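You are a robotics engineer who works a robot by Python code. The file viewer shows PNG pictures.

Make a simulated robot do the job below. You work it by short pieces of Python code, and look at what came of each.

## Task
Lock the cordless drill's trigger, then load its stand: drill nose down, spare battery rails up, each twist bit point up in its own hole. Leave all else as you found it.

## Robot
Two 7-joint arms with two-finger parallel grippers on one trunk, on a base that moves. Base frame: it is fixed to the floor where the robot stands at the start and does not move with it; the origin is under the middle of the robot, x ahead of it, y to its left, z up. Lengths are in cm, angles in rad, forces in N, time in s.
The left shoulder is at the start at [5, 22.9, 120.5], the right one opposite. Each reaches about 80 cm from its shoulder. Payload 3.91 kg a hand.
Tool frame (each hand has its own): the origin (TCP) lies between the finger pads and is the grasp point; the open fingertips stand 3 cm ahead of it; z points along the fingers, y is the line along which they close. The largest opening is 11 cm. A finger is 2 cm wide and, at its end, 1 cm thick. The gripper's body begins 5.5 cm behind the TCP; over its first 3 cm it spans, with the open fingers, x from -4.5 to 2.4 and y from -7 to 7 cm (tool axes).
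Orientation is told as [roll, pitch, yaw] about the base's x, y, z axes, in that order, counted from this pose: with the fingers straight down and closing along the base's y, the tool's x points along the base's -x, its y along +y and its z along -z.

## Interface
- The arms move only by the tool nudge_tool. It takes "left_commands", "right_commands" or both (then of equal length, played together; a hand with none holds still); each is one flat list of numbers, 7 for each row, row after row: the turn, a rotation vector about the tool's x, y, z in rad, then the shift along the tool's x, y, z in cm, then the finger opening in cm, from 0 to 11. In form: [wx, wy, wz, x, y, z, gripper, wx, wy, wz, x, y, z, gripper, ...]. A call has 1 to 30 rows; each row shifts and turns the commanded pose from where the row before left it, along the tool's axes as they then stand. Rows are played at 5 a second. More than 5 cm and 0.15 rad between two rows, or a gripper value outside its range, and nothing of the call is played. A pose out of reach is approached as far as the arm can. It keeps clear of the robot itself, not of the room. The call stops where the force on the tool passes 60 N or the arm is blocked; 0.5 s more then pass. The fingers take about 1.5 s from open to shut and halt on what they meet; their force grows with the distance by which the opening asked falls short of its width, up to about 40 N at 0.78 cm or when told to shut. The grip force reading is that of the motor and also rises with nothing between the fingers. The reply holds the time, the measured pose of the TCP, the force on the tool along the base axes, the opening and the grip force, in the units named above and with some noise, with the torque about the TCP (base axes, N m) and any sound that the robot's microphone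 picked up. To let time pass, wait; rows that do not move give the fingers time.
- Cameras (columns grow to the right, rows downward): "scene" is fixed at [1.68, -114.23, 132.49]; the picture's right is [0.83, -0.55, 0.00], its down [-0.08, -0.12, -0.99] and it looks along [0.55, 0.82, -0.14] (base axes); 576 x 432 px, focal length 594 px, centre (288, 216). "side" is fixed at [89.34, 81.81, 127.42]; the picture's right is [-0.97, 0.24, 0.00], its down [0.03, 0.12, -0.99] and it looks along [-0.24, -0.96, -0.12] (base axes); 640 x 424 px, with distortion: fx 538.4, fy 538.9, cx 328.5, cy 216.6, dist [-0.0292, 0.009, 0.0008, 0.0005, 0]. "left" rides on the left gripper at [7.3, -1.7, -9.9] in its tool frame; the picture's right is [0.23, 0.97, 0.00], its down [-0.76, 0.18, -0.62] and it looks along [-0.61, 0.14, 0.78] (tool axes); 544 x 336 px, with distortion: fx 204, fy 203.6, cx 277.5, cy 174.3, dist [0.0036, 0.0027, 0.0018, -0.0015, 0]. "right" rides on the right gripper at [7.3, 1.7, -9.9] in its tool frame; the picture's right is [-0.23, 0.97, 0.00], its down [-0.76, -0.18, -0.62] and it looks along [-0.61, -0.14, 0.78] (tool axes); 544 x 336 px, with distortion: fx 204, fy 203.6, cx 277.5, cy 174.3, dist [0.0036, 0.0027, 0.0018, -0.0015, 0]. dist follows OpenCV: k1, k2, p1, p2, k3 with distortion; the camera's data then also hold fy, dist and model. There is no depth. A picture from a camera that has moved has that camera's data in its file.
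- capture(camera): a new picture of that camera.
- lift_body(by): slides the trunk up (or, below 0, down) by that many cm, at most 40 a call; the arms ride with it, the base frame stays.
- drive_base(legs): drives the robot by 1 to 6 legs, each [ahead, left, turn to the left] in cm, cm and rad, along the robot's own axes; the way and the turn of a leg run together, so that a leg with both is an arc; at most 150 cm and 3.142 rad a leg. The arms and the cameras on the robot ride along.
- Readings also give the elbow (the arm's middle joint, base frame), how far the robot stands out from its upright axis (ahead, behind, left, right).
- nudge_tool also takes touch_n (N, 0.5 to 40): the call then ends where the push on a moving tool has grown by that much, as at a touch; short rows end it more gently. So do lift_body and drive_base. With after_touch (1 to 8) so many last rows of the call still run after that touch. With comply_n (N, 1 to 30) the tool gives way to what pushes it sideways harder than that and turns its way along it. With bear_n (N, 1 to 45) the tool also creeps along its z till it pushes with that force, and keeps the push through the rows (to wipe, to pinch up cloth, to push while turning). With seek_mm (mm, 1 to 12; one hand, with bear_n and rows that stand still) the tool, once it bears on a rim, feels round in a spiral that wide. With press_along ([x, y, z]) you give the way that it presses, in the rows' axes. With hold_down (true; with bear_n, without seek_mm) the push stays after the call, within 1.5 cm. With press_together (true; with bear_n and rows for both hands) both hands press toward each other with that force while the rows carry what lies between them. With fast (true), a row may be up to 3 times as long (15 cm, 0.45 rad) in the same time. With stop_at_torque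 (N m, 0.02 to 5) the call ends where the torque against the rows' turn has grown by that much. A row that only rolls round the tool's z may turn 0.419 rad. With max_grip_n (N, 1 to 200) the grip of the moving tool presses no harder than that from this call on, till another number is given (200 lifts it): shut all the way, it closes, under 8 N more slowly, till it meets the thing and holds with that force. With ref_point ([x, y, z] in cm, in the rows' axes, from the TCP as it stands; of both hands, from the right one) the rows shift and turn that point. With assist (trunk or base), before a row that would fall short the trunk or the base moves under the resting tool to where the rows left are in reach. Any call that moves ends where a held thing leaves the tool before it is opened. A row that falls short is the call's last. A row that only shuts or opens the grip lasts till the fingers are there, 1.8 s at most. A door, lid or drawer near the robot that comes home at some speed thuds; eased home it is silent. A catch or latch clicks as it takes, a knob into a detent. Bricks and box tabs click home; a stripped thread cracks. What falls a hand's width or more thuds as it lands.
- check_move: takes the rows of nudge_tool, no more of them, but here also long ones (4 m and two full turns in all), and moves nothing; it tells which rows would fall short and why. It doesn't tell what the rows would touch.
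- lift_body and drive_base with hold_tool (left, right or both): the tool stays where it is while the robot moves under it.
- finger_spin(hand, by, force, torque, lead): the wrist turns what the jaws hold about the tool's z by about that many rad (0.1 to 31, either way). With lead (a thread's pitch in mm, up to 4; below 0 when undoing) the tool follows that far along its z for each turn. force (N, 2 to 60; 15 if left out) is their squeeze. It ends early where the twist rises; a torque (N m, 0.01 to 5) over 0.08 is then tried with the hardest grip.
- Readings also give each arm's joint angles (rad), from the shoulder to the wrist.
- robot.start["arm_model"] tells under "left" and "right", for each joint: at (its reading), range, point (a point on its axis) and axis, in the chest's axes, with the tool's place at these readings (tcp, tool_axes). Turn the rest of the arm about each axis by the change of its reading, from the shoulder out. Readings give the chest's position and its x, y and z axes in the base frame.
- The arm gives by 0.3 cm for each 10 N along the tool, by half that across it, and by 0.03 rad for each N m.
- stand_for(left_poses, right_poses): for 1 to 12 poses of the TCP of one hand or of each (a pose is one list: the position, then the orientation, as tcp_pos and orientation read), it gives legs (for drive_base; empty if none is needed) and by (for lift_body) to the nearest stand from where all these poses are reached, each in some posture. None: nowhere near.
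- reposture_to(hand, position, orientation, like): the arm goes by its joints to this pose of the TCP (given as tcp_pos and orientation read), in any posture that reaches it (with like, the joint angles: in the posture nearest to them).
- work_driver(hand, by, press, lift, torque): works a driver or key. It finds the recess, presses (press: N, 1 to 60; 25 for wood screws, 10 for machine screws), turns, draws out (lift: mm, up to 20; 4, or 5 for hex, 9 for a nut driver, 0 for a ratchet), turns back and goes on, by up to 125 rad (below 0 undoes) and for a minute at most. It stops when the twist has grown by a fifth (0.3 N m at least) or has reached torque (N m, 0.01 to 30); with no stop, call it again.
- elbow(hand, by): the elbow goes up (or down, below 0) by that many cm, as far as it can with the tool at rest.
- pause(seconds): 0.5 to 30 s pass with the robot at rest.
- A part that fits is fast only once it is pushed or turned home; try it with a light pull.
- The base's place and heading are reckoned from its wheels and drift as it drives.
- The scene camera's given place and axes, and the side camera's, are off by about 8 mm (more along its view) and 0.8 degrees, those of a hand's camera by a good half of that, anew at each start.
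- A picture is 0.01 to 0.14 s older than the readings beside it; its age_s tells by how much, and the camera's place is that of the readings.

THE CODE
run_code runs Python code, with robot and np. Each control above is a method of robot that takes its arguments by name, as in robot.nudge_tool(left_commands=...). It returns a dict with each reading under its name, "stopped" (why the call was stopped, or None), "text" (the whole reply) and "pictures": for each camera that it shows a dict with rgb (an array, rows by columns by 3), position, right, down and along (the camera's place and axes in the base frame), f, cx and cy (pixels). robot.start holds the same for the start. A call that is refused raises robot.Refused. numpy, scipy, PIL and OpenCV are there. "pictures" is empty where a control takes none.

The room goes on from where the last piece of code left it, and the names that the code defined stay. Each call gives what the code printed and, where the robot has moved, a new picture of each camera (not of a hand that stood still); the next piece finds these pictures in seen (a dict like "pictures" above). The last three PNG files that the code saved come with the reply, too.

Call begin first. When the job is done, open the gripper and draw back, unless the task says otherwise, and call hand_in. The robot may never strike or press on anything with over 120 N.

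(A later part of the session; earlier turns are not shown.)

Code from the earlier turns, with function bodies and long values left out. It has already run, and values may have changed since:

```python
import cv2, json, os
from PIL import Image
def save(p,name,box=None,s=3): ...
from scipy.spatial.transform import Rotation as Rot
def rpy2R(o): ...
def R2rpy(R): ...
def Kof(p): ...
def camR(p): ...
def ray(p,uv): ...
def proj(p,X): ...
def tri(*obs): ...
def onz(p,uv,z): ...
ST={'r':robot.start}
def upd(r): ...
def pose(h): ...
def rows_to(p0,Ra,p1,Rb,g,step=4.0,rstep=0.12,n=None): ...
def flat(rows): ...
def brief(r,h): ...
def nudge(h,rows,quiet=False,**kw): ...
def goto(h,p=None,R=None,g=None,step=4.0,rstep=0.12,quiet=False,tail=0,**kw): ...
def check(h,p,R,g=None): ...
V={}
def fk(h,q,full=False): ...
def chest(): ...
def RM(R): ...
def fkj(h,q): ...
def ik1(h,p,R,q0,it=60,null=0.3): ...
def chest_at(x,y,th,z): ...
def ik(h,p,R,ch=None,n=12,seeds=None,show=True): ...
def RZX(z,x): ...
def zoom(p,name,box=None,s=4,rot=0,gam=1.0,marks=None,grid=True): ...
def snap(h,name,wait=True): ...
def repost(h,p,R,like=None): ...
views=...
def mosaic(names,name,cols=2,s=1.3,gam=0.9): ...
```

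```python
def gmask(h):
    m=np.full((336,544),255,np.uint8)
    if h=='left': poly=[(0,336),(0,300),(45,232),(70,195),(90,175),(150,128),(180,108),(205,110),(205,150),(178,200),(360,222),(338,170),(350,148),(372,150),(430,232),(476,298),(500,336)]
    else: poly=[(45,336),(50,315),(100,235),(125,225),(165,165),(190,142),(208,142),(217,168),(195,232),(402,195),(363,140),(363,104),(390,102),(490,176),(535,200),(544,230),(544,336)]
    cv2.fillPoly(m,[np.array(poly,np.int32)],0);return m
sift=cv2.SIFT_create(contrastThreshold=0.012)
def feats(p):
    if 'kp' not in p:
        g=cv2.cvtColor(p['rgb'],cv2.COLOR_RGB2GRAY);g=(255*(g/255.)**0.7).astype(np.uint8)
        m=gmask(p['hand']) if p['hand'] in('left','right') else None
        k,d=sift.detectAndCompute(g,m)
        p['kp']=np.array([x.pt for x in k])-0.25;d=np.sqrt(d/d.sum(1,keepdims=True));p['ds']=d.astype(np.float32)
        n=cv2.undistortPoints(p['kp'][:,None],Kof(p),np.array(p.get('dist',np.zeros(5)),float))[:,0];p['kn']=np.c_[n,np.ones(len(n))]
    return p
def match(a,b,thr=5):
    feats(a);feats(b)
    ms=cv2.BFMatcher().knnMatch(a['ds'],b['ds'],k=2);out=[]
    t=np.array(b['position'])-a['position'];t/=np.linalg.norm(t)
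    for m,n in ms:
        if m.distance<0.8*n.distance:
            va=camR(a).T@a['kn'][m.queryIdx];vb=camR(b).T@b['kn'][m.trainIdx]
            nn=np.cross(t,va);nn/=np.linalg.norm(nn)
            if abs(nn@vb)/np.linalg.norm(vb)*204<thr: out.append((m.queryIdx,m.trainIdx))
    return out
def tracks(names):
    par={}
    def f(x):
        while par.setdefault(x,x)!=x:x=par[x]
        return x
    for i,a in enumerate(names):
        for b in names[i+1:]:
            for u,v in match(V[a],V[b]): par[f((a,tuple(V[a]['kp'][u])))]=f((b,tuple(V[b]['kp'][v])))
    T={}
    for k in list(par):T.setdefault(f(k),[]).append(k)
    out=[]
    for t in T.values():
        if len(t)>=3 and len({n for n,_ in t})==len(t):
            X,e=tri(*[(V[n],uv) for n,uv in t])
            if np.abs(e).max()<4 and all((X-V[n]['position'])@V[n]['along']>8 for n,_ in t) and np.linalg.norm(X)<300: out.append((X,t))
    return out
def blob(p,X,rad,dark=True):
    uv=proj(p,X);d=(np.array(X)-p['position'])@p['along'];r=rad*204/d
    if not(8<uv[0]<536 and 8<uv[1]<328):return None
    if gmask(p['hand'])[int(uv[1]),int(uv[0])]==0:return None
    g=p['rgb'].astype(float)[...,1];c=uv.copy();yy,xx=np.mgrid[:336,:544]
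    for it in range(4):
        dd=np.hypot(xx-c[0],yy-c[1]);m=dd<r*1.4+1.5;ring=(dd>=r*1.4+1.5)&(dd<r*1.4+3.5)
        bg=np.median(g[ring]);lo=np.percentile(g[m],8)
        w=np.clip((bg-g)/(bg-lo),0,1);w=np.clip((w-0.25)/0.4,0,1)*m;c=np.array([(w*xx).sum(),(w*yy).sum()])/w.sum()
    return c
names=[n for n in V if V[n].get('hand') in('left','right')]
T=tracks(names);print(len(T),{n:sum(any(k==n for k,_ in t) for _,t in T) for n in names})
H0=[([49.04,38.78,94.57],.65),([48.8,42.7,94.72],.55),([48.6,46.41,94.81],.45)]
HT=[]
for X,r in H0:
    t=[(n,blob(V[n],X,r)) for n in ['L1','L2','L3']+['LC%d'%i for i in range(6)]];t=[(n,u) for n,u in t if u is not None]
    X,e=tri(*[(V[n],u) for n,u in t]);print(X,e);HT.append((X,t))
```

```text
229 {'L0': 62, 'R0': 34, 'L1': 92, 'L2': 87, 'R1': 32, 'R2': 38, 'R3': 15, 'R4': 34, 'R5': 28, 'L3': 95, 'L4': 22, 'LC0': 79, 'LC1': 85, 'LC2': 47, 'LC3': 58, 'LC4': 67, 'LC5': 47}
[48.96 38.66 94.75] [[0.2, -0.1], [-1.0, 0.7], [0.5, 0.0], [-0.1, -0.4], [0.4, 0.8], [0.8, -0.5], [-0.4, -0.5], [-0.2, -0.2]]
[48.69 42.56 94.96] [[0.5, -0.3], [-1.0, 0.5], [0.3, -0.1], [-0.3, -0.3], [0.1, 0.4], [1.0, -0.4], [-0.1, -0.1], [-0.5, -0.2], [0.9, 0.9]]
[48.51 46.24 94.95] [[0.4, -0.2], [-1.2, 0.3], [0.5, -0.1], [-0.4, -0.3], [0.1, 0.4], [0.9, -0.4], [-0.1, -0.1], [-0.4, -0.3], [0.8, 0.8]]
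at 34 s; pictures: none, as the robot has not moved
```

```python
from scipy.sparse import lil_matrix
def corr(p,c):
    q=dict(p);M=camR(p);q['position']=np.array(p['position'])+M.T@c[3:6]
    M2=Rot.from_rotvec(c[:3]).as_matrix().T@M;q['right'],q['down'],q['along']=M2;return q
def BA(TT,wts,names,sp=0.04,sr=0.0015):
    hs=['left','right'];ni={n:i for i,n in enumerate(names)};nv=len(names)
    obs=[(j,ni[n],uv,wts[j]) for j,(X,t) in enumerate(TT) for n,uv in t]
    J=np.array([o[0] for o in obs]);I=np.array([o[1] for o in obs]);W=np.array([o[3] for o in obs])
    UN=np.array([cv2.undistortPoints(np.array([[o[2]]],float),Kof(V[names[o[1]]]),np.array(V[names[o[1]]]['dist']))[0,0] for o in obs])
    M0=np.array([camR(V[n]) for n in names]);P0=np.array([V[n]['position'] for n in names]);HI=np.array([hs.index(V[n]['hand']) for n in names])
    def res(x):
        c=x[:12].reshape(2,6)[HI]+x[12:12+6*nv].reshape(nv,6);X=x[12+6*nv:].reshape(-1,3)
        Pp=P0+np.einsum('nji,nj->ni',M0,c[:,3:]);M=np.einsum('nji,njk->nik',Rot.from_rotvec(c[:,:3]).as_matrix(),M0)
        cc=np.einsum('nij,nj->ni',M[I],X[J]-Pp[I]);e=(cc[:,:2]/cc[:,2:]-UN)*204/0.4
        s=(e**2).sum(1,keepdims=True);e=e*np.sqrt(np.log1p(s/2)*2/(s+1e-12))*W[:,None]
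        return np.r_[e.ravel(),(x[:12].reshape(2,6)/[.008,.008,.008,.4,.4,.4]).ravel(),(x[12:12+6*nv].reshape(nv,6)/[sr,sr,sr,sp,sp,sp]).ravel()]
    x0=np.r_[np.zeros(12+6*nv),np.array([X for X,_ in TT]).ravel()]
    S=lil_matrix((len(res(x0)),len(x0)),dtype=int)
    for k in range(len(obs)):
        for r in(2*k,2*k+1):
            S[r,6*HI[I[k]]:6*HI[I[k]]+6]=1;S[r,12+6*I[k]:18+6*I[k]]=1;S[r,12+6*nv+3*J[k]:15+6*nv+3*J[k]]=1
    for k in range(12+6*nv):S[2*len(obs)+k,k]=1
    from scipy.optimize._numdiff import approx_derivative,group_columns
    import scipy.sparse as sps,scipy.sparse.linalg as spl
    S=S.tocsr();grp=group_columns(S);x=x0
    for it in range(25):
        r=res(x);Jm=approx_derivative(res,x,method='2-point',sparsity=(S,grp)).tocsc();A=(Jm.T@Jm).toarray()
        x=x-np.linalg.solve(A+1e-6*np.diag(np.diag(A)),Jm.T@r)
    print('cost',(res(x0)**2).sum(),(res(x)**2).sum(),len(obs),'sd',np.sqrt(np.diag(np.linalg.inv(A))[:12]).round(4).tolist())
    return x[:12].reshape(2,6),x[12:12+6*nv].reshape(nv,6),x[12+6*nv:].reshape(-1,3)
c,dv,Xs=BA(HT+T,[2]*3+[1]*len(T),names)
print(c.round(4).tolist());print(Xs[:3])
for n,d in zip(names,dv):print(n,(d[:3]*1000).round(1),d[3:])
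m=(Xs[:,2]>86)&(Xs[:,2]<92)&(Xs[:,0]>44);print(np.sort(Xs[m,2]))
```

```text
cost 2571.871373843497 1052.9790429595355 948 sd [0.0012, 0.0012, 0.0012, 0.0473, 0.0607, 0.0634, 0.0018, 0.0019, 0.0016, 0.1329, 0.1099, 0.0835]
[[-0.007, 0.0054, -0.0119, 0.0007, -0.1812, -0.2519], [-0.0014, -0.0056, 0.0023, -0.2422, 0.2991, 0.7217]]
[[48.97 38.64 94.83]
 [48.72 42.54 94.91]
 [48.5  46.25 94.89]]
L0 [-0.6  0.8 -0.3] [ 0.04 -0.03 -0.01]
R0 [ 0.2 -0.4 -0.8] [ 0.02 -0.01 -0.01]
L1 [ 0.7 -0.7 -1.7] [-0.03  0.02  0.02]
L2 [-0.7 -1.2 -0.2] [-0.09  0.03 -0.04]
R1 [0.5 0.1 0.4] [-0.02  0.01  0.03]
R2 [-0.5  0.2 -1.5] [ 0.01  0.03 -0.02]
R3 [-0.2  0.2  0.8] [-0.01 -0.02  0.01]
R4 [ 0.2 -0.4  0.3] [-0.01 -0.01  0.01]
R5 [-0.2 -0.1  0.8] [ 0.01  0.01 -0.01]
L3 [ 0.6 -0.3 -0.2] [ 0.05 -0.04 -0.03]
L4 [ 0.2 -1.1  0.2] [-0.02 -0.   -0.01]
LC0 [-0.1 -1.3  0.8] [-0.02  0.01  0.02]
LC1 [-1.  -0.1 -0.1] [0.01 0.01 0.01]
LC2 [0.4 1.4 1.1] [ 0.04 -0.01 -0.  ]
LC3 [0.2 1.1 0.3] [-0.03  0.03  0.  ]
LC4 [ 0.9 -0.1  0.8] [ 0.02 -0.   -0.01]
LC5 [-0.7  1.7 -1.3] [ 0.05 -0.01  0.04]
[88.76 89.28 89.32 89.44 89.63 89.64 89.75 89.81 89.89 89.93 89.93 90.03 90.07 90.14 90.15 90.17 90.18 90.24 90.26 90.26 90.29 90.43 90.5  90.5
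 90.78 90.83 90.84 90.95 90.98 91.1  91.19 91.2  91.27 91.28 91.29 91.3  91.3  91.32 91.32 91.33 91.34 91.36 91.36 91.37 91.37 91.38 91.39 91.39
 91.42 91.45 91.48 91.49 91.52 91.53 91.53 91.53 91.53 91.56 91.6  91.62 91.64 91.69 91.79 91.9  91.93 91.93 91.94]
at 34 s; pictures: none, as the robot has not moved
```

```python
CAL={'left':c[0].copy(),'right':c[1].copy()};DV={n:d.copy() for n,d in zip(names,dv)}
def C(n):
    p=V[n]
    return corr(p,CAL[p['hand']]+DV.get(n,0)) if p['hand'] in CAL else p
def tr(*a):
    X,e=tri(*[(C(a[i]),a[i+1]) for i in range(0,len(a),2)]);print(X,e);return X
zoom(V['LC0'],'a.png',(220,0,500,200),5,gam=0.8)
zoom(V['LC5'],'b.png',(150,0,430,230),5,gam=0.8)
zoom(V['LC4'],'c.png',(150,0,430,200),5,gam=0.8)
```

```text
at 34 s; pictures: a.png, b.png, c.png
```

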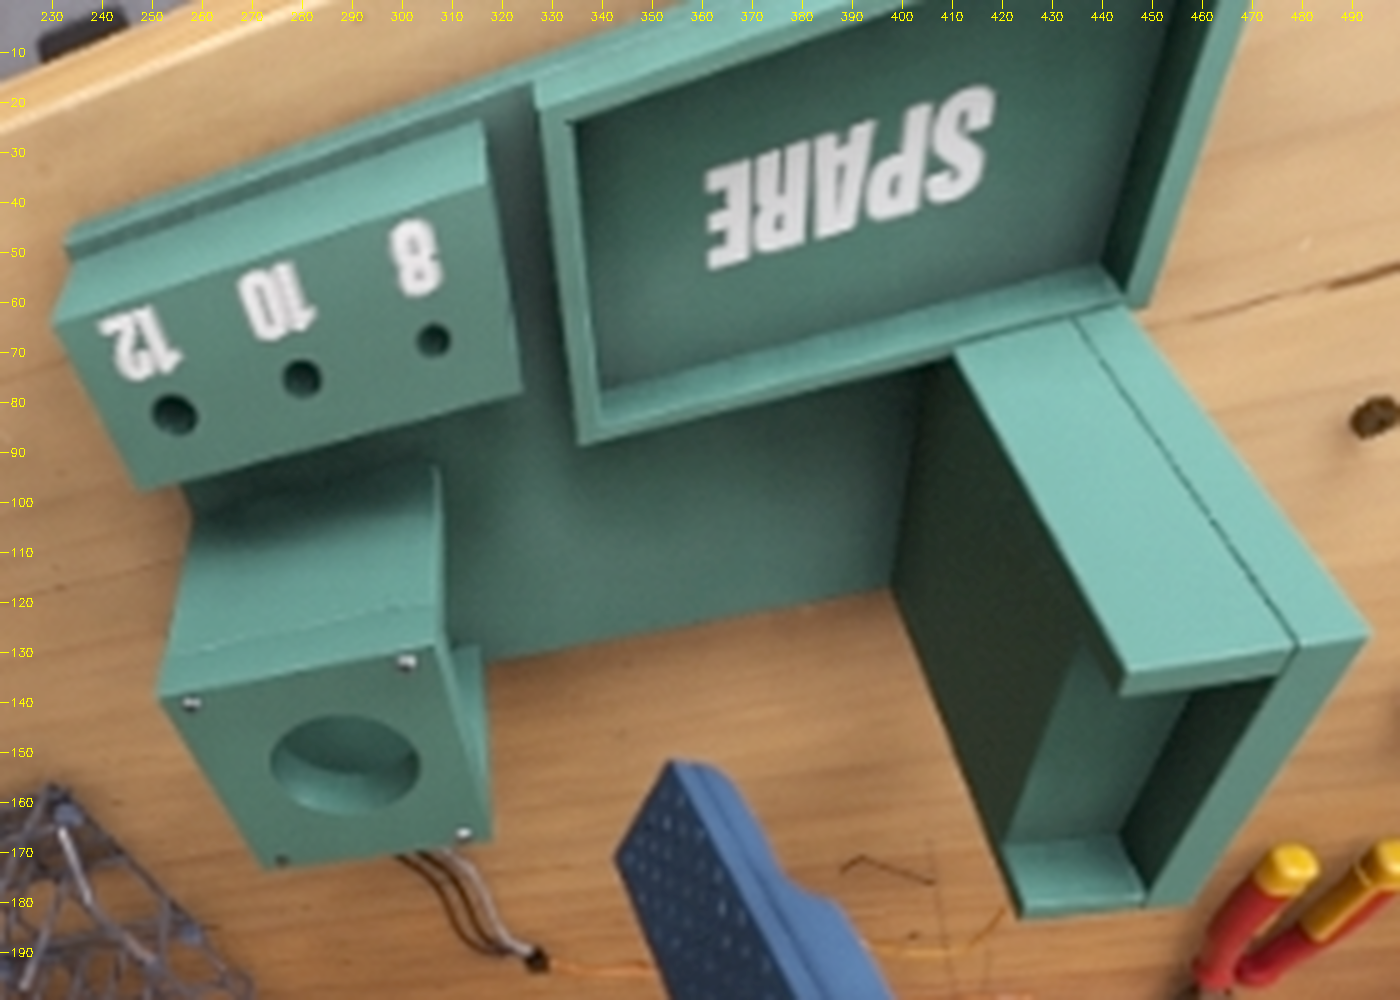

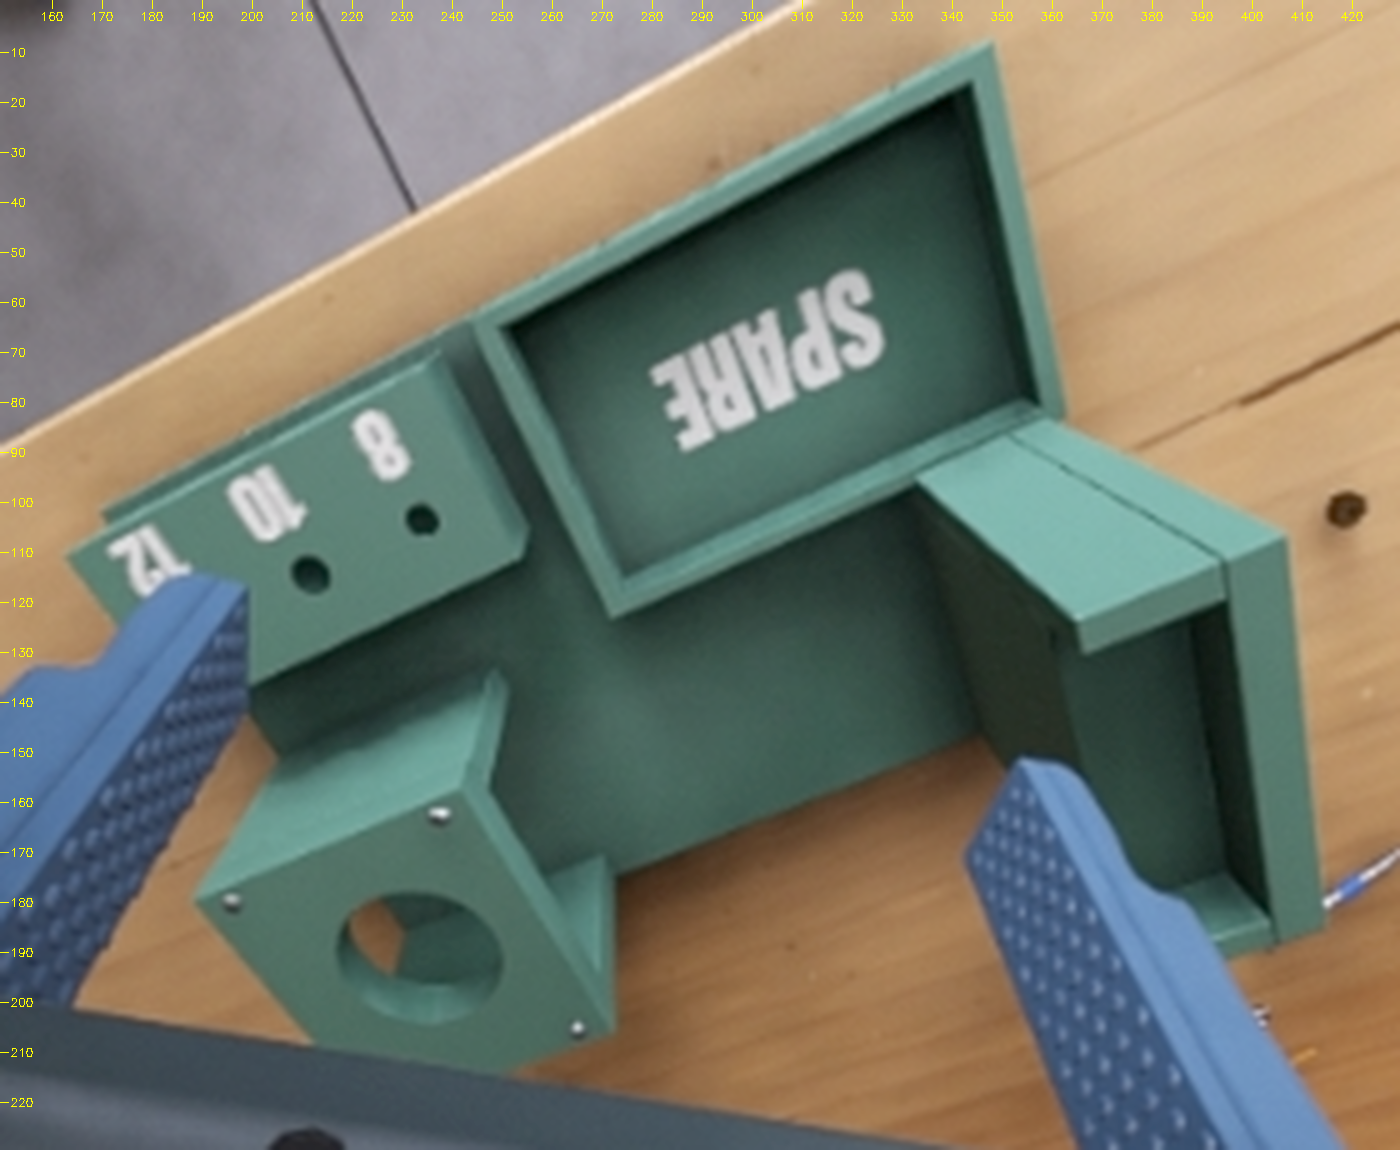

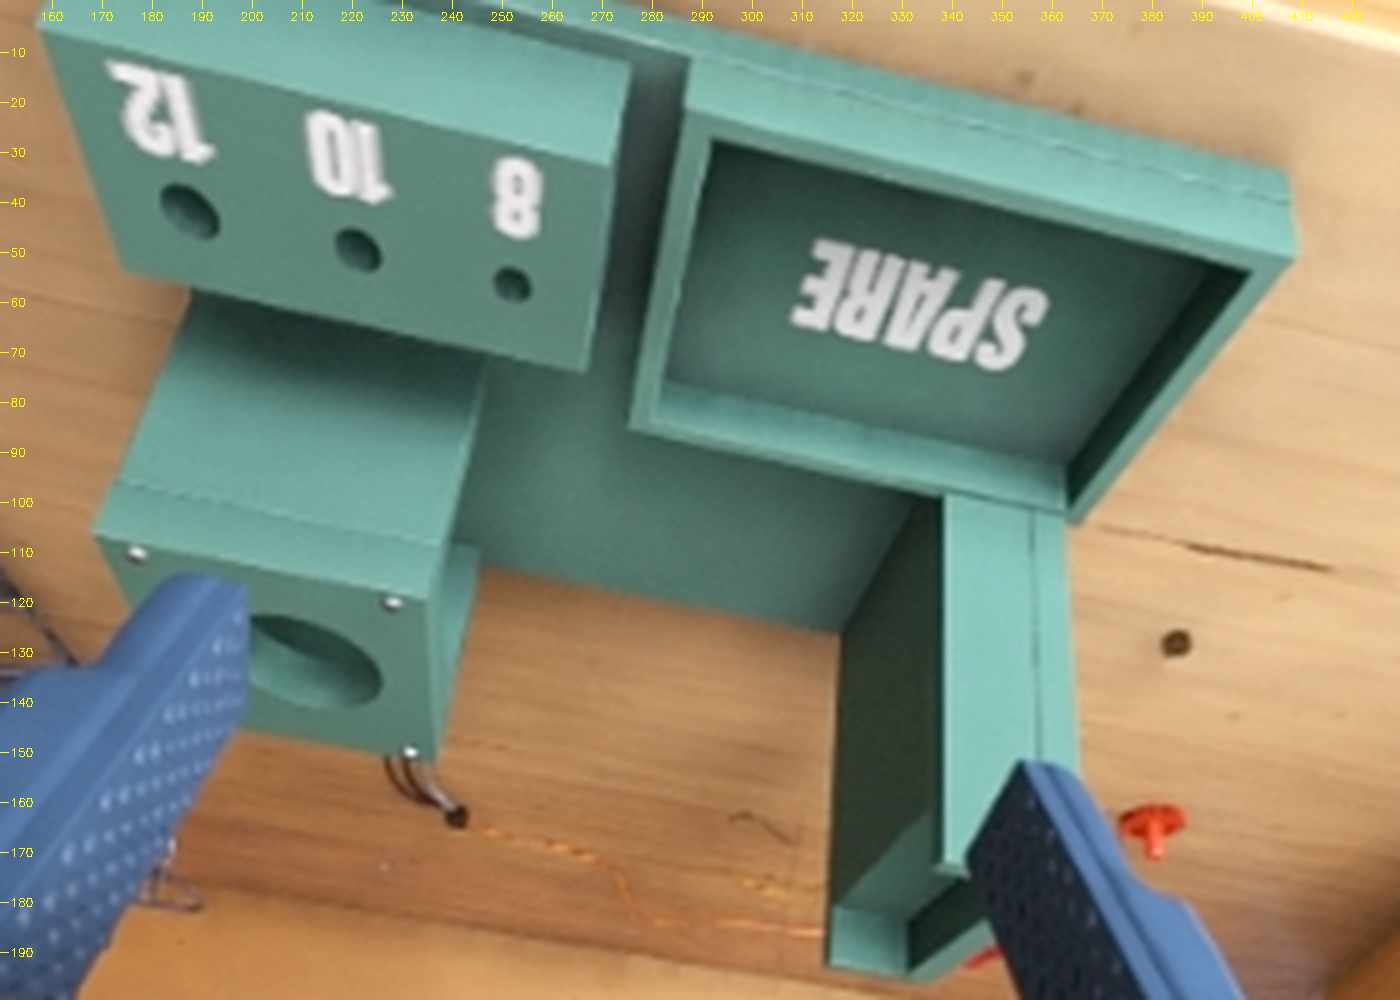

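```python
def zp(x,y,box,s): return (box[0]+(x+.5)/s-.5,box[1]+(y+.5)/s-.5)
a=lambda x,y:zp(x,y,(220,0),5);b=lambda x,y:zp(x,y,(150,0),5)
SP={}
SP['colFR']=tr('LC0',a(158,696),'LC5',b(195,897),'LC4',b(93,533))
SP['colFL']=tr('LC0',a(436,645),'LC5',b(461,789),'LC4',b(427,600))
SP['colBL']=tr('LC0',a(492,838),'LC5',b(613,1031),'LC4',b(436,760))
zc=np.mean([SP[k][2] for k in('colFR','colFL','colBL')])
pts=np.array([onz(C('LC0'),a(*u),zc) for u in[(271,762),(345,715),(419,765),(345,814)]]+[onz(C('LC5'),b(*u),zc) for u in[(337,950),(412,891),(503,965),(430,1024)]])
def circ(pts):
    A=np.c_[2*pts[:,:2],np.ones(len(pts))];s=np.linalg.lstsq(A,(pts[:,:2]**2).sum(1),rcond=None)[0];return s[:2],np.sqrt(s[2]+s[:2]@s[:2])
print('collar',circ(pts),zc)
SP['twFR']=tr('LC0',a(1126,673),'LC5',b(1077,624),'LC4',b(945,863))
SP['twFRin']=tr('LC0',a(1119,696),'LC5',b(1083,654),'LC4',b(940,876))
SP['twFL']=tr('LC0',a(1371,631),'LC5',b(1287,537))
SP['twBL']=tr('LC0',a(1191,905),'LC5',b(1325,929))
SP['twBR']=tr('LC0',a(1020,918),'LC4',b(828,966))
SP['twBRfloor']=tr('LC0',a(1002,846),'LC4',b(833,906))
SP['twBLfloor']=tr('LC0',a(1120,836),'LC4',b(908,918),'LC5',b(1229,876))
SP['pkFR']=tr('LC0',a(567,123),'LC5',b(498,327),'LC4',b(710,139))
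SP['pkFL']=tr('LC5',b(974,80),'LC4',b(1252,271))
SP['pkBR']=tr('LC0',a(579,443),'LC5',b(613,617),'LC4',b(629,428))
SP['pkBL']=tr('LC0',a(1147,305),'LC5',b(1066,416),'LC4',b(1078,525))
SP['blkFR']=tr('LC0',a(52,322),'LC5',b(66,556),'LC4',b(39,27))
SP['blkBL']=tr('LC0',a(522,391),'LC5',b(523,556),'LC4',b(585,374))
SP['knot']=tr('LC0',a(1374,416),'LC5',b(1346,509),'LC4',b(1176,643))
SP['pkfloor']=tr('LC0',a(600,386),'LC4',b(665,381))
```

```text
[ 54.71  36.7  100.31] [[-0.1, -0.1], [-0.3, 0.3], [0.5, -0.1]]
[ 54.27  45.38 100.36] [[-0.1, 0.0], [0.1, -0.1], [0.1, 0.0]]
[ 64.08  45.88 100.07] [[-0.2, -0.0], [-0.0, 0.0], [0.2, 0.0]]
collar (array([59.16, 41.61]), np.float64(2.490575441680608)) 100.24715397658797
[ 52.98  59.94 105.66] [[0.3, 0.3], [-0.0, -0.2], [-0.1, -0.2]]
[ 53.55  59.98 105.78] [[0.7, 0.3], [0.5, -0.6], [-0.9, -0.3]]
[ 52.82  63.97 105.42] [[-0.3, 0.1], [0.2, -0.2]]
[ 62.69  64.49 105.6 ] [[-0.3, 0.1], [0.3, -0.2]]
[ 62.95  60.66 105.49] [[0.4, -0.0], [-0.2, -0.1]]
[ 62.12  60.48 103.55] [[-0.2, 0.0], [0.1, 0.0]]
[ 62.21  63.38 103.44] [[-0.6, -0.2], [0.2, 0.2], [0.2, 0.0]]
[44.95 50.06 93.18] [[0.3, -0.0], [-0.2, 0.1], [-0.0, -0.2]]
[44.23 63.27 93.06] [[-0.3, 0.4], [0.4, -0.0]]
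[53.66 49.97 93.03] [[0.2, 0.1], [-0.1, 0.0], [-0.0, -0.2]]
[52.81 64.39 93.07] [[-0.2, 0.2], [0.0, -0.1], [0.1, -0.0]]
[45.77 36.29 94.83] [[0.1, 0.4], [-0.2, -0.1], [0.1, -0.4]]
[50.46 48.42 94.92] [[0.1, 0.1], [-0.3, 0.2], [0.4, -0.2]]
[59.9  73.63 90.22] [[0.1, 0.1], [-0.2, 0.1], [0.2, -0.0]]
[52.39 50.69 92.25] [[0.1, -0.0], [-0.1, -0.0]]
at 34 s; pictures: none, as the robot has not moved
```

```python
btn=tr('R2',(321,183),'R3',(284.5,143.5),'R4',(325.5,143))
scr=tr('R2',(294,151),'R3',(249.5,97),'R4',(296.3,111))
tip=tr('L0',(297,184.5),'L1',(380/2.5,316/2.5))
chk=tr('L0',(268,191),'L1',(303/2.5,344/2.5))
goto('left',[42,42,116],[0,-0.4,-0.7],quiet=True)
goto('left',[42,30,110],[0,-1.0,-1.04]);snap('left','L5')
zoom(V['L5'],'a.png',(170,20,370,220),6,gam=0.6)
```

```text
[ 53.15   7.35 108.29] [[0.3, -0.4], [-0.1, 0.4], [-0.2, 0.0]]
[ 55.67   5.53 102.86] [[-0.3, 0.2], [0.3, 0.2], [0.1, -0.3]]
[ 46.62  22.47 111.1 ] [[0.1, -0.3], [-0.1, 0.3]]
[ 48.76  19.08 111.12] [[-0.1, 0.3], [0.1, -0.3]]
left t 37.2 pos [42.26, 30.06, 110.16] ori [-0.003, -1.005, -1.035] F [0.5, -0.5, -0.9] T [-0.01, 0.0, 0.02] w 10.98 gf 0.0 stop None
    ["left joints allow a turn about the tool's z of: [1.92, -3.84]"]
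at 38 s; pictures: scene, left, side, a.png
```

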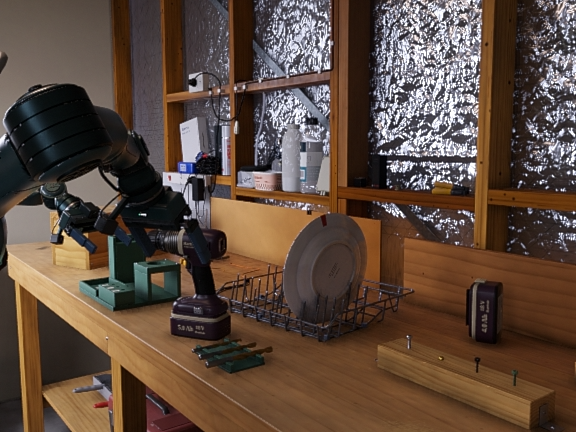

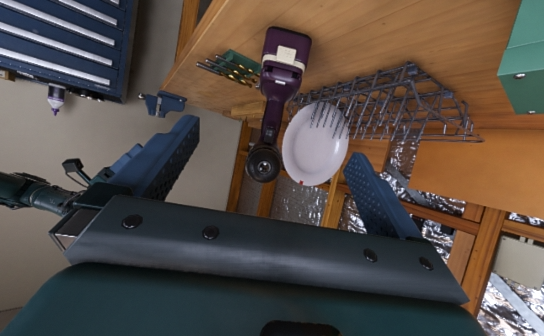

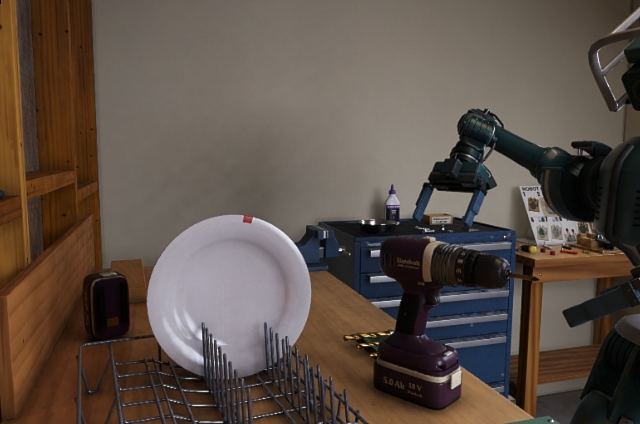

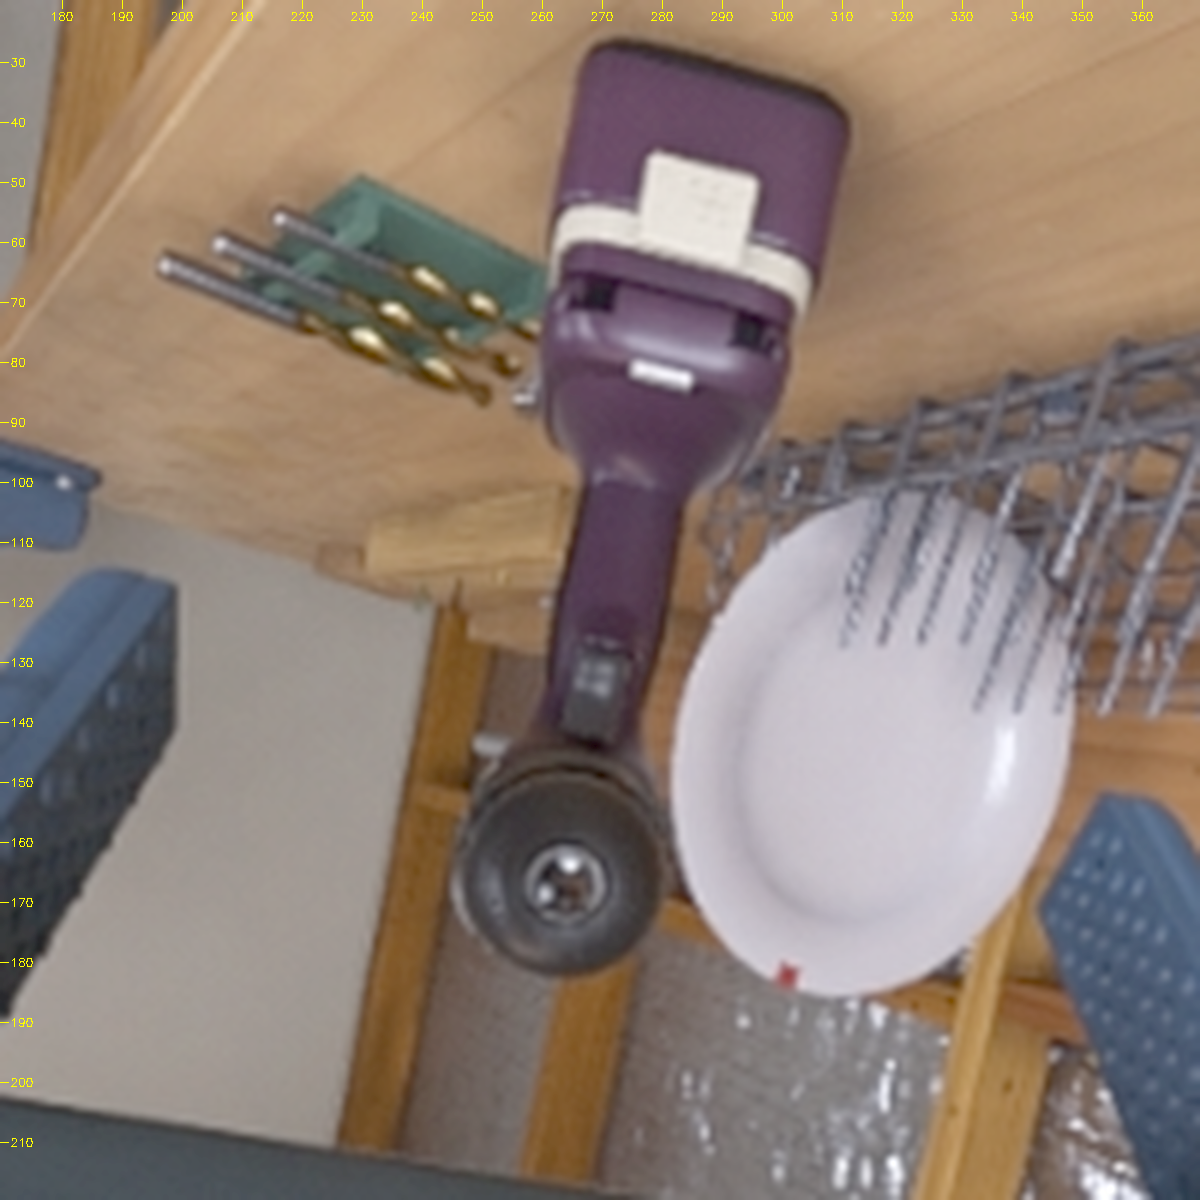

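```python
goto('left',[46.0,23.8,106],[0,-1.3,-1.03]);snap('left','L6')
print(C('L6')['position'])
zoom(V['L6'],'a.png',(190,20,370,220),6,gam=0.6)
```

```text
left t 39.2 pos [45.96, 23.6, 105.74] ori [0.001, -1.301, -1.034] F [-0.2, -0.4, 0.5] T [-0.02, 0.0, -0.01] w 10.98 gf 0.0 stop None
    ["left joints allow a turn about the tool's z of: [1.571, -4.538]"]
[ 38.46  32.79 101.06]
at 40 s; pictures: scene, left, side, a.png
```

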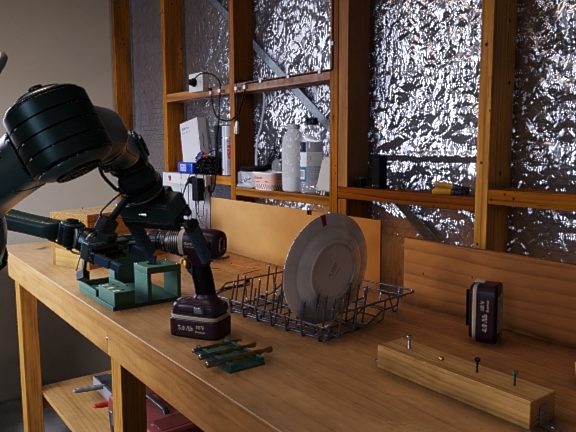

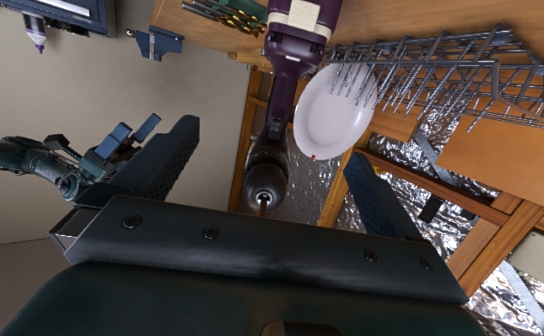

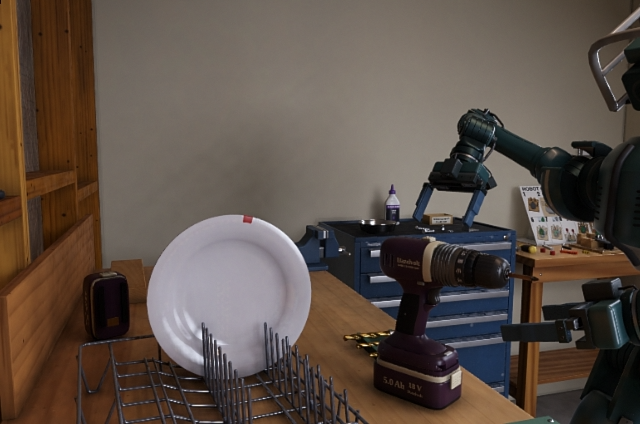

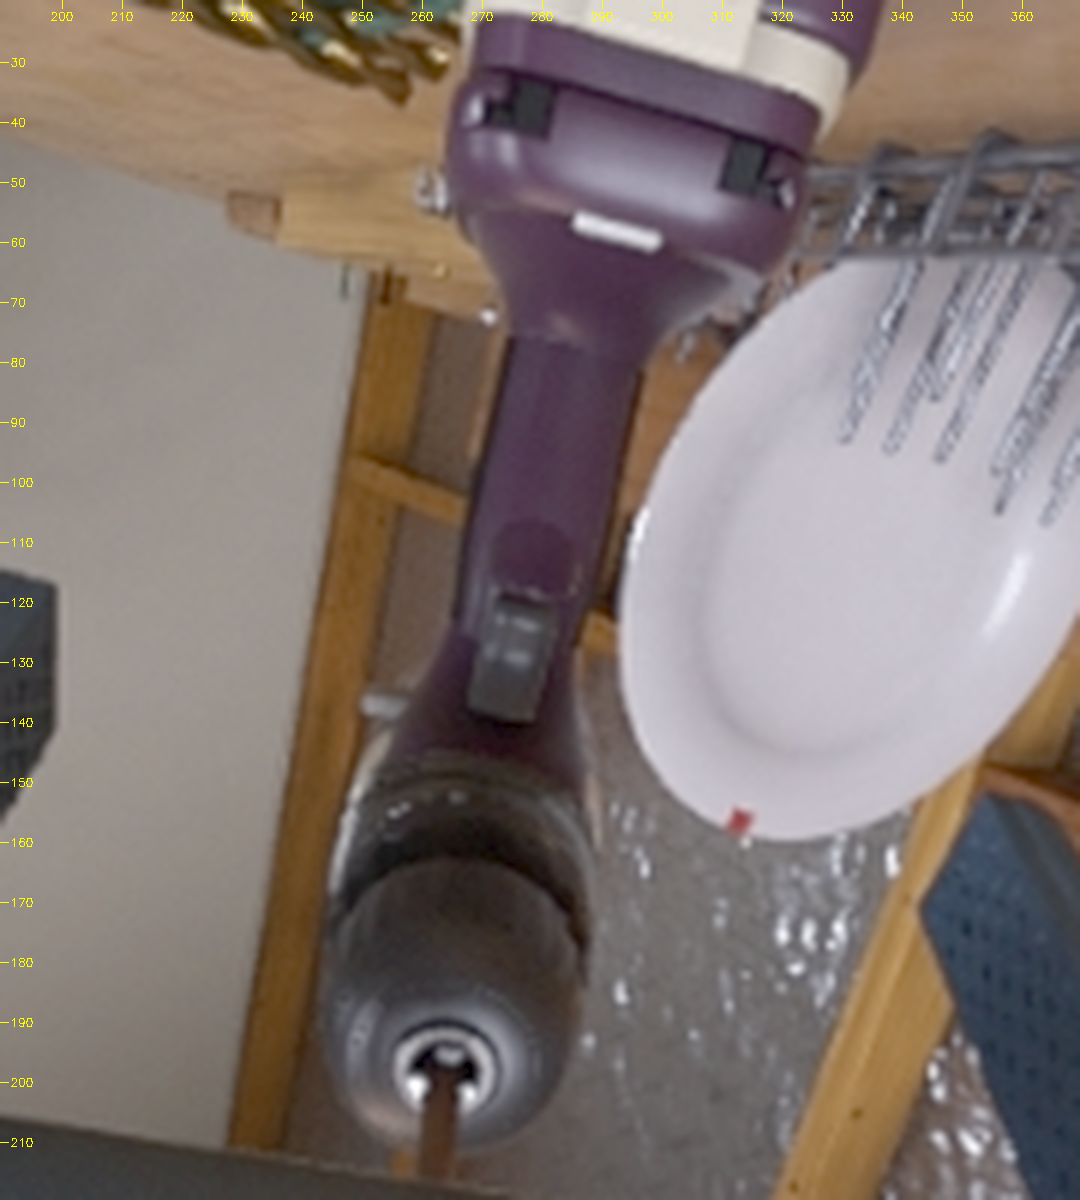

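```python
a5=lambda x,y:zp(x,y,(170,20),6);a6=lambda x,y:zp(x,y,(190,20),6)
chk=tr('L0',(268,191),'L1',(303/2.5,344/2.5),'L5',a5(566,884),'L6',a6(446,1075))
tip=tr('L0',(297,184.5),'L1',(380/2.5,316/2.5),'L5',a5(566,893))
led=tr('L5',a5(661,377),'L6',a6(617,231),'R3',(305.5,32.7),'R2',(334,113),'L2',(30/2.5,148/2.5))
btnE=tr('R2',(321,183),'R3',(284.5,143.5),'R4',(325.5,143),'L5',a5(474,744),'L6',a6(362,703))
print('cams',C('L5')['position'],C('L6')['position'])
# rays through symmetric points, cut at given distance along the drill
n=np.array([-0.53,0.848,0]);
def onplane(p,uv,X0,nn):
    o,v=ray(p,uv);return o+v*((X0-o)@nn)/(v@nn)
for nm,uv,X0 in(('handle low L',a6(510,350),scr),('handle low R',a6(643,375),scr),('handle up L',a6(453,610),scr),('handle up R',a6(588,630),scr),('btn L',a6(362,703),btnE),('body at btn L',a6(410,712),btnE),('body at btn R',a6(580,745),btnE),('chuck L',a6(324,1000),chk-2.5*n),('chuck R',a6(583,1030),chk-2.5*n),('trig',a6(508,660),btnE+1.5*n)):
    X=onplane(C('L6'),uv,X0,n);print(nm,X,'lat',round((X-chk)@np.array([0.848,0.53,0]),2))
```

```text
[ 48.89  19.08 111.02] [[-0.3, 0.5], [0.9, 0.3], [-0.1, -0.5], [-0.8, 0.4]]
[ 46.66  22.45 110.99] [[-0.2, -0.7], [0.2, 0.2], [0.3, 0.6]]
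[53.65 11.97 97.74] [[0.2, -0.9], [-0.4, 0.3], [0.1, 0.5], [0.1, -0.1], [-0.7, 0.3]]
[ 52.95   7.22 108.34] [[0.1, -0.4], [-0.6, 0.9], [0.4, 0.0], [0.2, -0.3], [0.1, 0.2]]
cams [ 34.31  39.92 109.17] [ 38.46  32.79 101.06]
handle low L [55.97  5.72 99.85] lat -1.07
handle low R [58.72  7.44 99.64] lat 2.17
handle up L [ 55.92   5.69 106.11] lat -1.14
handle up R [ 58.9    7.55 105.82] lat 2.38
btn L [ 52.94   7.21 108.31] lat -2.86
body at btn L [ 53.93   7.83 108.27] lat -1.69
body at btn R [ 57.51  10.07 108.16] lat 2.53
chuck L [ 48.41  15.82 111.35] lat -2.14
chuck R [ 52.38  18.3  110.96] lat 2.54
trig [ 54.77  10.13 106.24] lat 0.24
at 40 s; pictures: none, as the robot has not moved
```

```python
DO=np.array([48.89,19.08,111.02]);Dn=np.array([-0.561,0.828,0]);Dn/=np.linalg.norm(Dn);Dr=np.array([Dn[1],-Dn[0],0]);Z=np.array([0,0,1.])
def D(al,lat,up): return DO+al*Dn+lat*Dr+up*Z
def rectify(p,O,ex,ey,xr,yr,s=40,name='a.png',gam=0.6):
    xs=np.arange(xr[0],xr[1],1/s);ys=np.arange(yr[1],yr[0],-1/s);X,Y=np.meshgrid(xs,ys)
    W=O+X[...,None]*ex+Y[...,None]*ey;cc=(W-p['position'])@camR(p).T
    x=cc[...,0]/cc[...,2];y=cc[...,1]/cc[...,2];d=np.array(p.get('dist',np.zeros(5)));r2=x*x+y*y;k=1+d[0]*r2+d[1]*r2*r2
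    u=(x*k+2*d[2]*x*y+d[3]*(r2+2*x*x))*p['f']+p['cx'];v=(y*k+d[2]*(r2+2*y*y)+2*d[3]*x*y)*p.get('fy',p['f'])+p['cy']
    im=cv2.remap(p['rgb'],u.astype(np.float32),v.astype(np.float32),cv2.INTER_CUBIC);im=(255*(im/255.)**gam).astype(np.uint8)
    st=1 if s>=35 else 2
    for g in range(int(np.ceil(xr[0])),int(np.ceil(xr[1]))):
        for h in range(int(np.ceil(yr[0])),int(np.ceil(yr[1]))):
            cv2.circle(im,(int(round((g-xr[0])*s)),int(round((yr[1]-h)*s))),1,(0,255,255),-1)
        if g%st==0:cv2.putText(im,str(g),(int((g-xr[0])*s)-8,12),0,0.4,(255,255,0),1)
    for h in range(int(np.ceil(yr[0])),int(np.ceil(yr[1]))):
        if h%st==0:cv2.putText(im,str(h),(2,int((yr[1]-h)*s)+4),0,0.4,(255,255,0),1)
    if name:Image.fromarray(im).save(name)
    return im
rectify(C('R3'),D(0,-0.8,0),Dn,Z,(-22,5),(-17,6),40,'a.png')
rectify(C('R2'),D(0,-3.7,0),Dn,Z,(-22,0),(-23,-8),40,'b.png')
rectify(C('L0'),D(0,0,0),Dn,np.cross(Dn,(DO-C('L0')['position']))/np.linalg.norm(np.cross(Dn,(DO-C('L0')['position']))),(-14,6),(-5,5),50,'c.png');
```

```text
at 40 s; pictures: a.png, b.png, c.png
```

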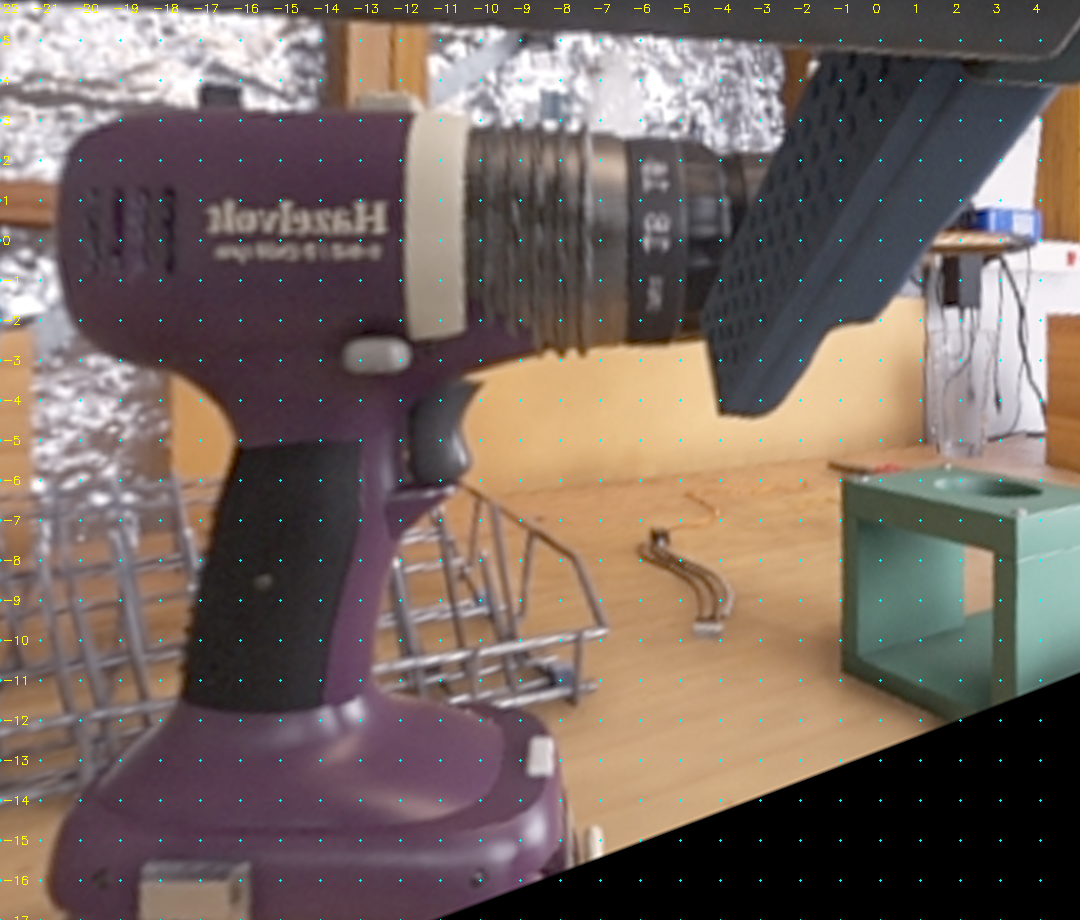

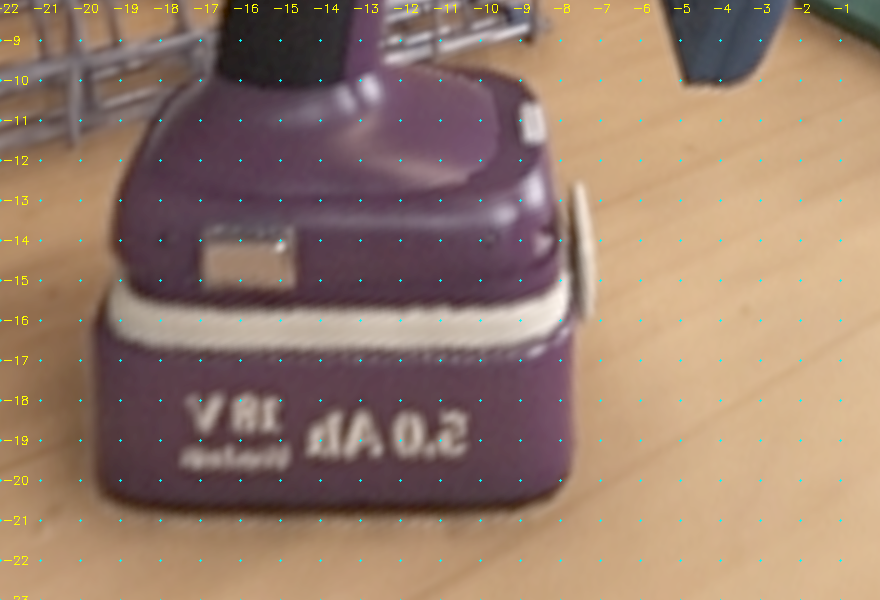

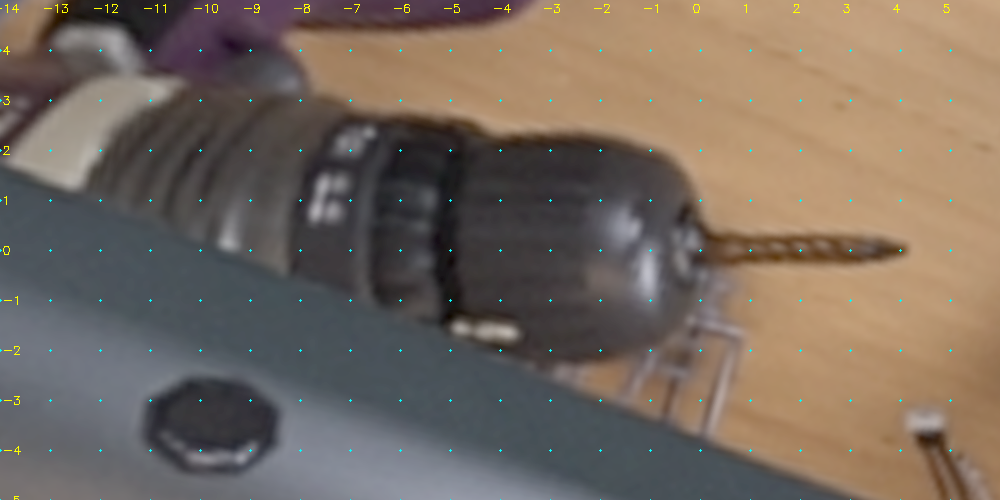

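```python
goto('left',[41,31,112],[0,-1.0,-1.0],quiet=True)
goto('left',[42,30,118],[0,-0.6,-0.976],quiet=True)
r=upd(robot.lift_body(by=5.5));print(r['text'])
yawD=np.arctan2(Dn[1],Dn[0]);print(yawD)
ik('left',D(-15.7,0,1),[0,0,yawD-np.pi])
ik('left',D(-15.7,0,10),[0,0,yawD-np.pi])
ik('right',D(-12.15,-6.3,-3),[0,-np.pi/2,yawD-np.pi/2])
check('left',D(-15.7,0,10),[0,0,yawD-np.pi])
```

```text
t: 43.6
left_tcp_pos: [42.27, 29.73, 123.48]
left_orientation: [-0.004, -0.6, -0.977]
left_ft_force: [-0.2, 0.0, -0.7]
left_torque: [0.02, 0.02, 0.04]
left_grip_width: 10.98
left_gripper_force: 0.0
left_joint angles: [1.449, 1.372, -1.005, 1.963, 1.934, -1.426, -0.332]
left_elbow: [12.69, 53.05, 126.83]
right_tcp_pos: [40.28, -17.69, 121.15]
right_orientation: [0.004, -0.604, 0.506]
right_ft_force: [0.0, -0.3, 0.4]
right_torque: [0.0, 0.01, -0.02]
right_grip_width: 11.0
right_gripper_force: 0.0
right_joint angles: [2.496, 1.049, -2.182, 2.327, -1.506, 0.983, -2.389]
right_elbow: [16.08, -48.88, 139.22]
trunk travel left (down, up): [-48.5, 1.8]
robot x, y, heading: [0.04, -0.02, 0.005]
stands out: [48.9, 29.5, 59.5, 55.6]
chest position: [0.02, -0.08, 126.51]
chest axes: [[1.0, 0.0, -0.0002], [0.0, 1.0, 0.0], [0.0002, 0.0, 1.0]]
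2.1662863112216275
  q [ 1.63  0.18 -1.51  1.    1.58 -1.66 -0.16] m 0.35 elbow [ 36.  27. 128.] wrist [ 58.   6. 131.]
  q [ 1.78  0.17 -1.81  1.   -1.29  1.51  2.96] m 0.04 elbow [ 35.  26. 132.] wrist [ 58.   6. 131.]
  q [ 1.72  0.12 -1.34  0.88  1.53 -1.86 -0.21] m 0.15 elbow [ 36.  25. 132.] wrist [ 58.   6. 140.]
  q [ 1.98  0.1  -1.94  0.88 -1.06  1.6   2.87] m 0.13 elbow [ 34.  24. 138.] wrist [ 58.   6. 140.]
  q [ 0.65  0.37 -1.15  1.88 -0.55 -0.66  1.24] m 0.64 elbow [ 23. -33. 103.] wrist [ 35.  -5. 108.]
  q [ 0.92  0.44 -1.47  1.88  2.53  0.81 -1.57] m 0.33 elbow [ 28. -34. 109.] wrist [ 35.  -5. 108.]
  q [-0.   -0.4  -0.3   1.88 -2.67  0.58  2.34] m 0.00 elbow [  7. -10.  98.] wrist [ 35.  -5. 108.]
every row is in reach
at 44 s; pictures: scene, right, left, side
```

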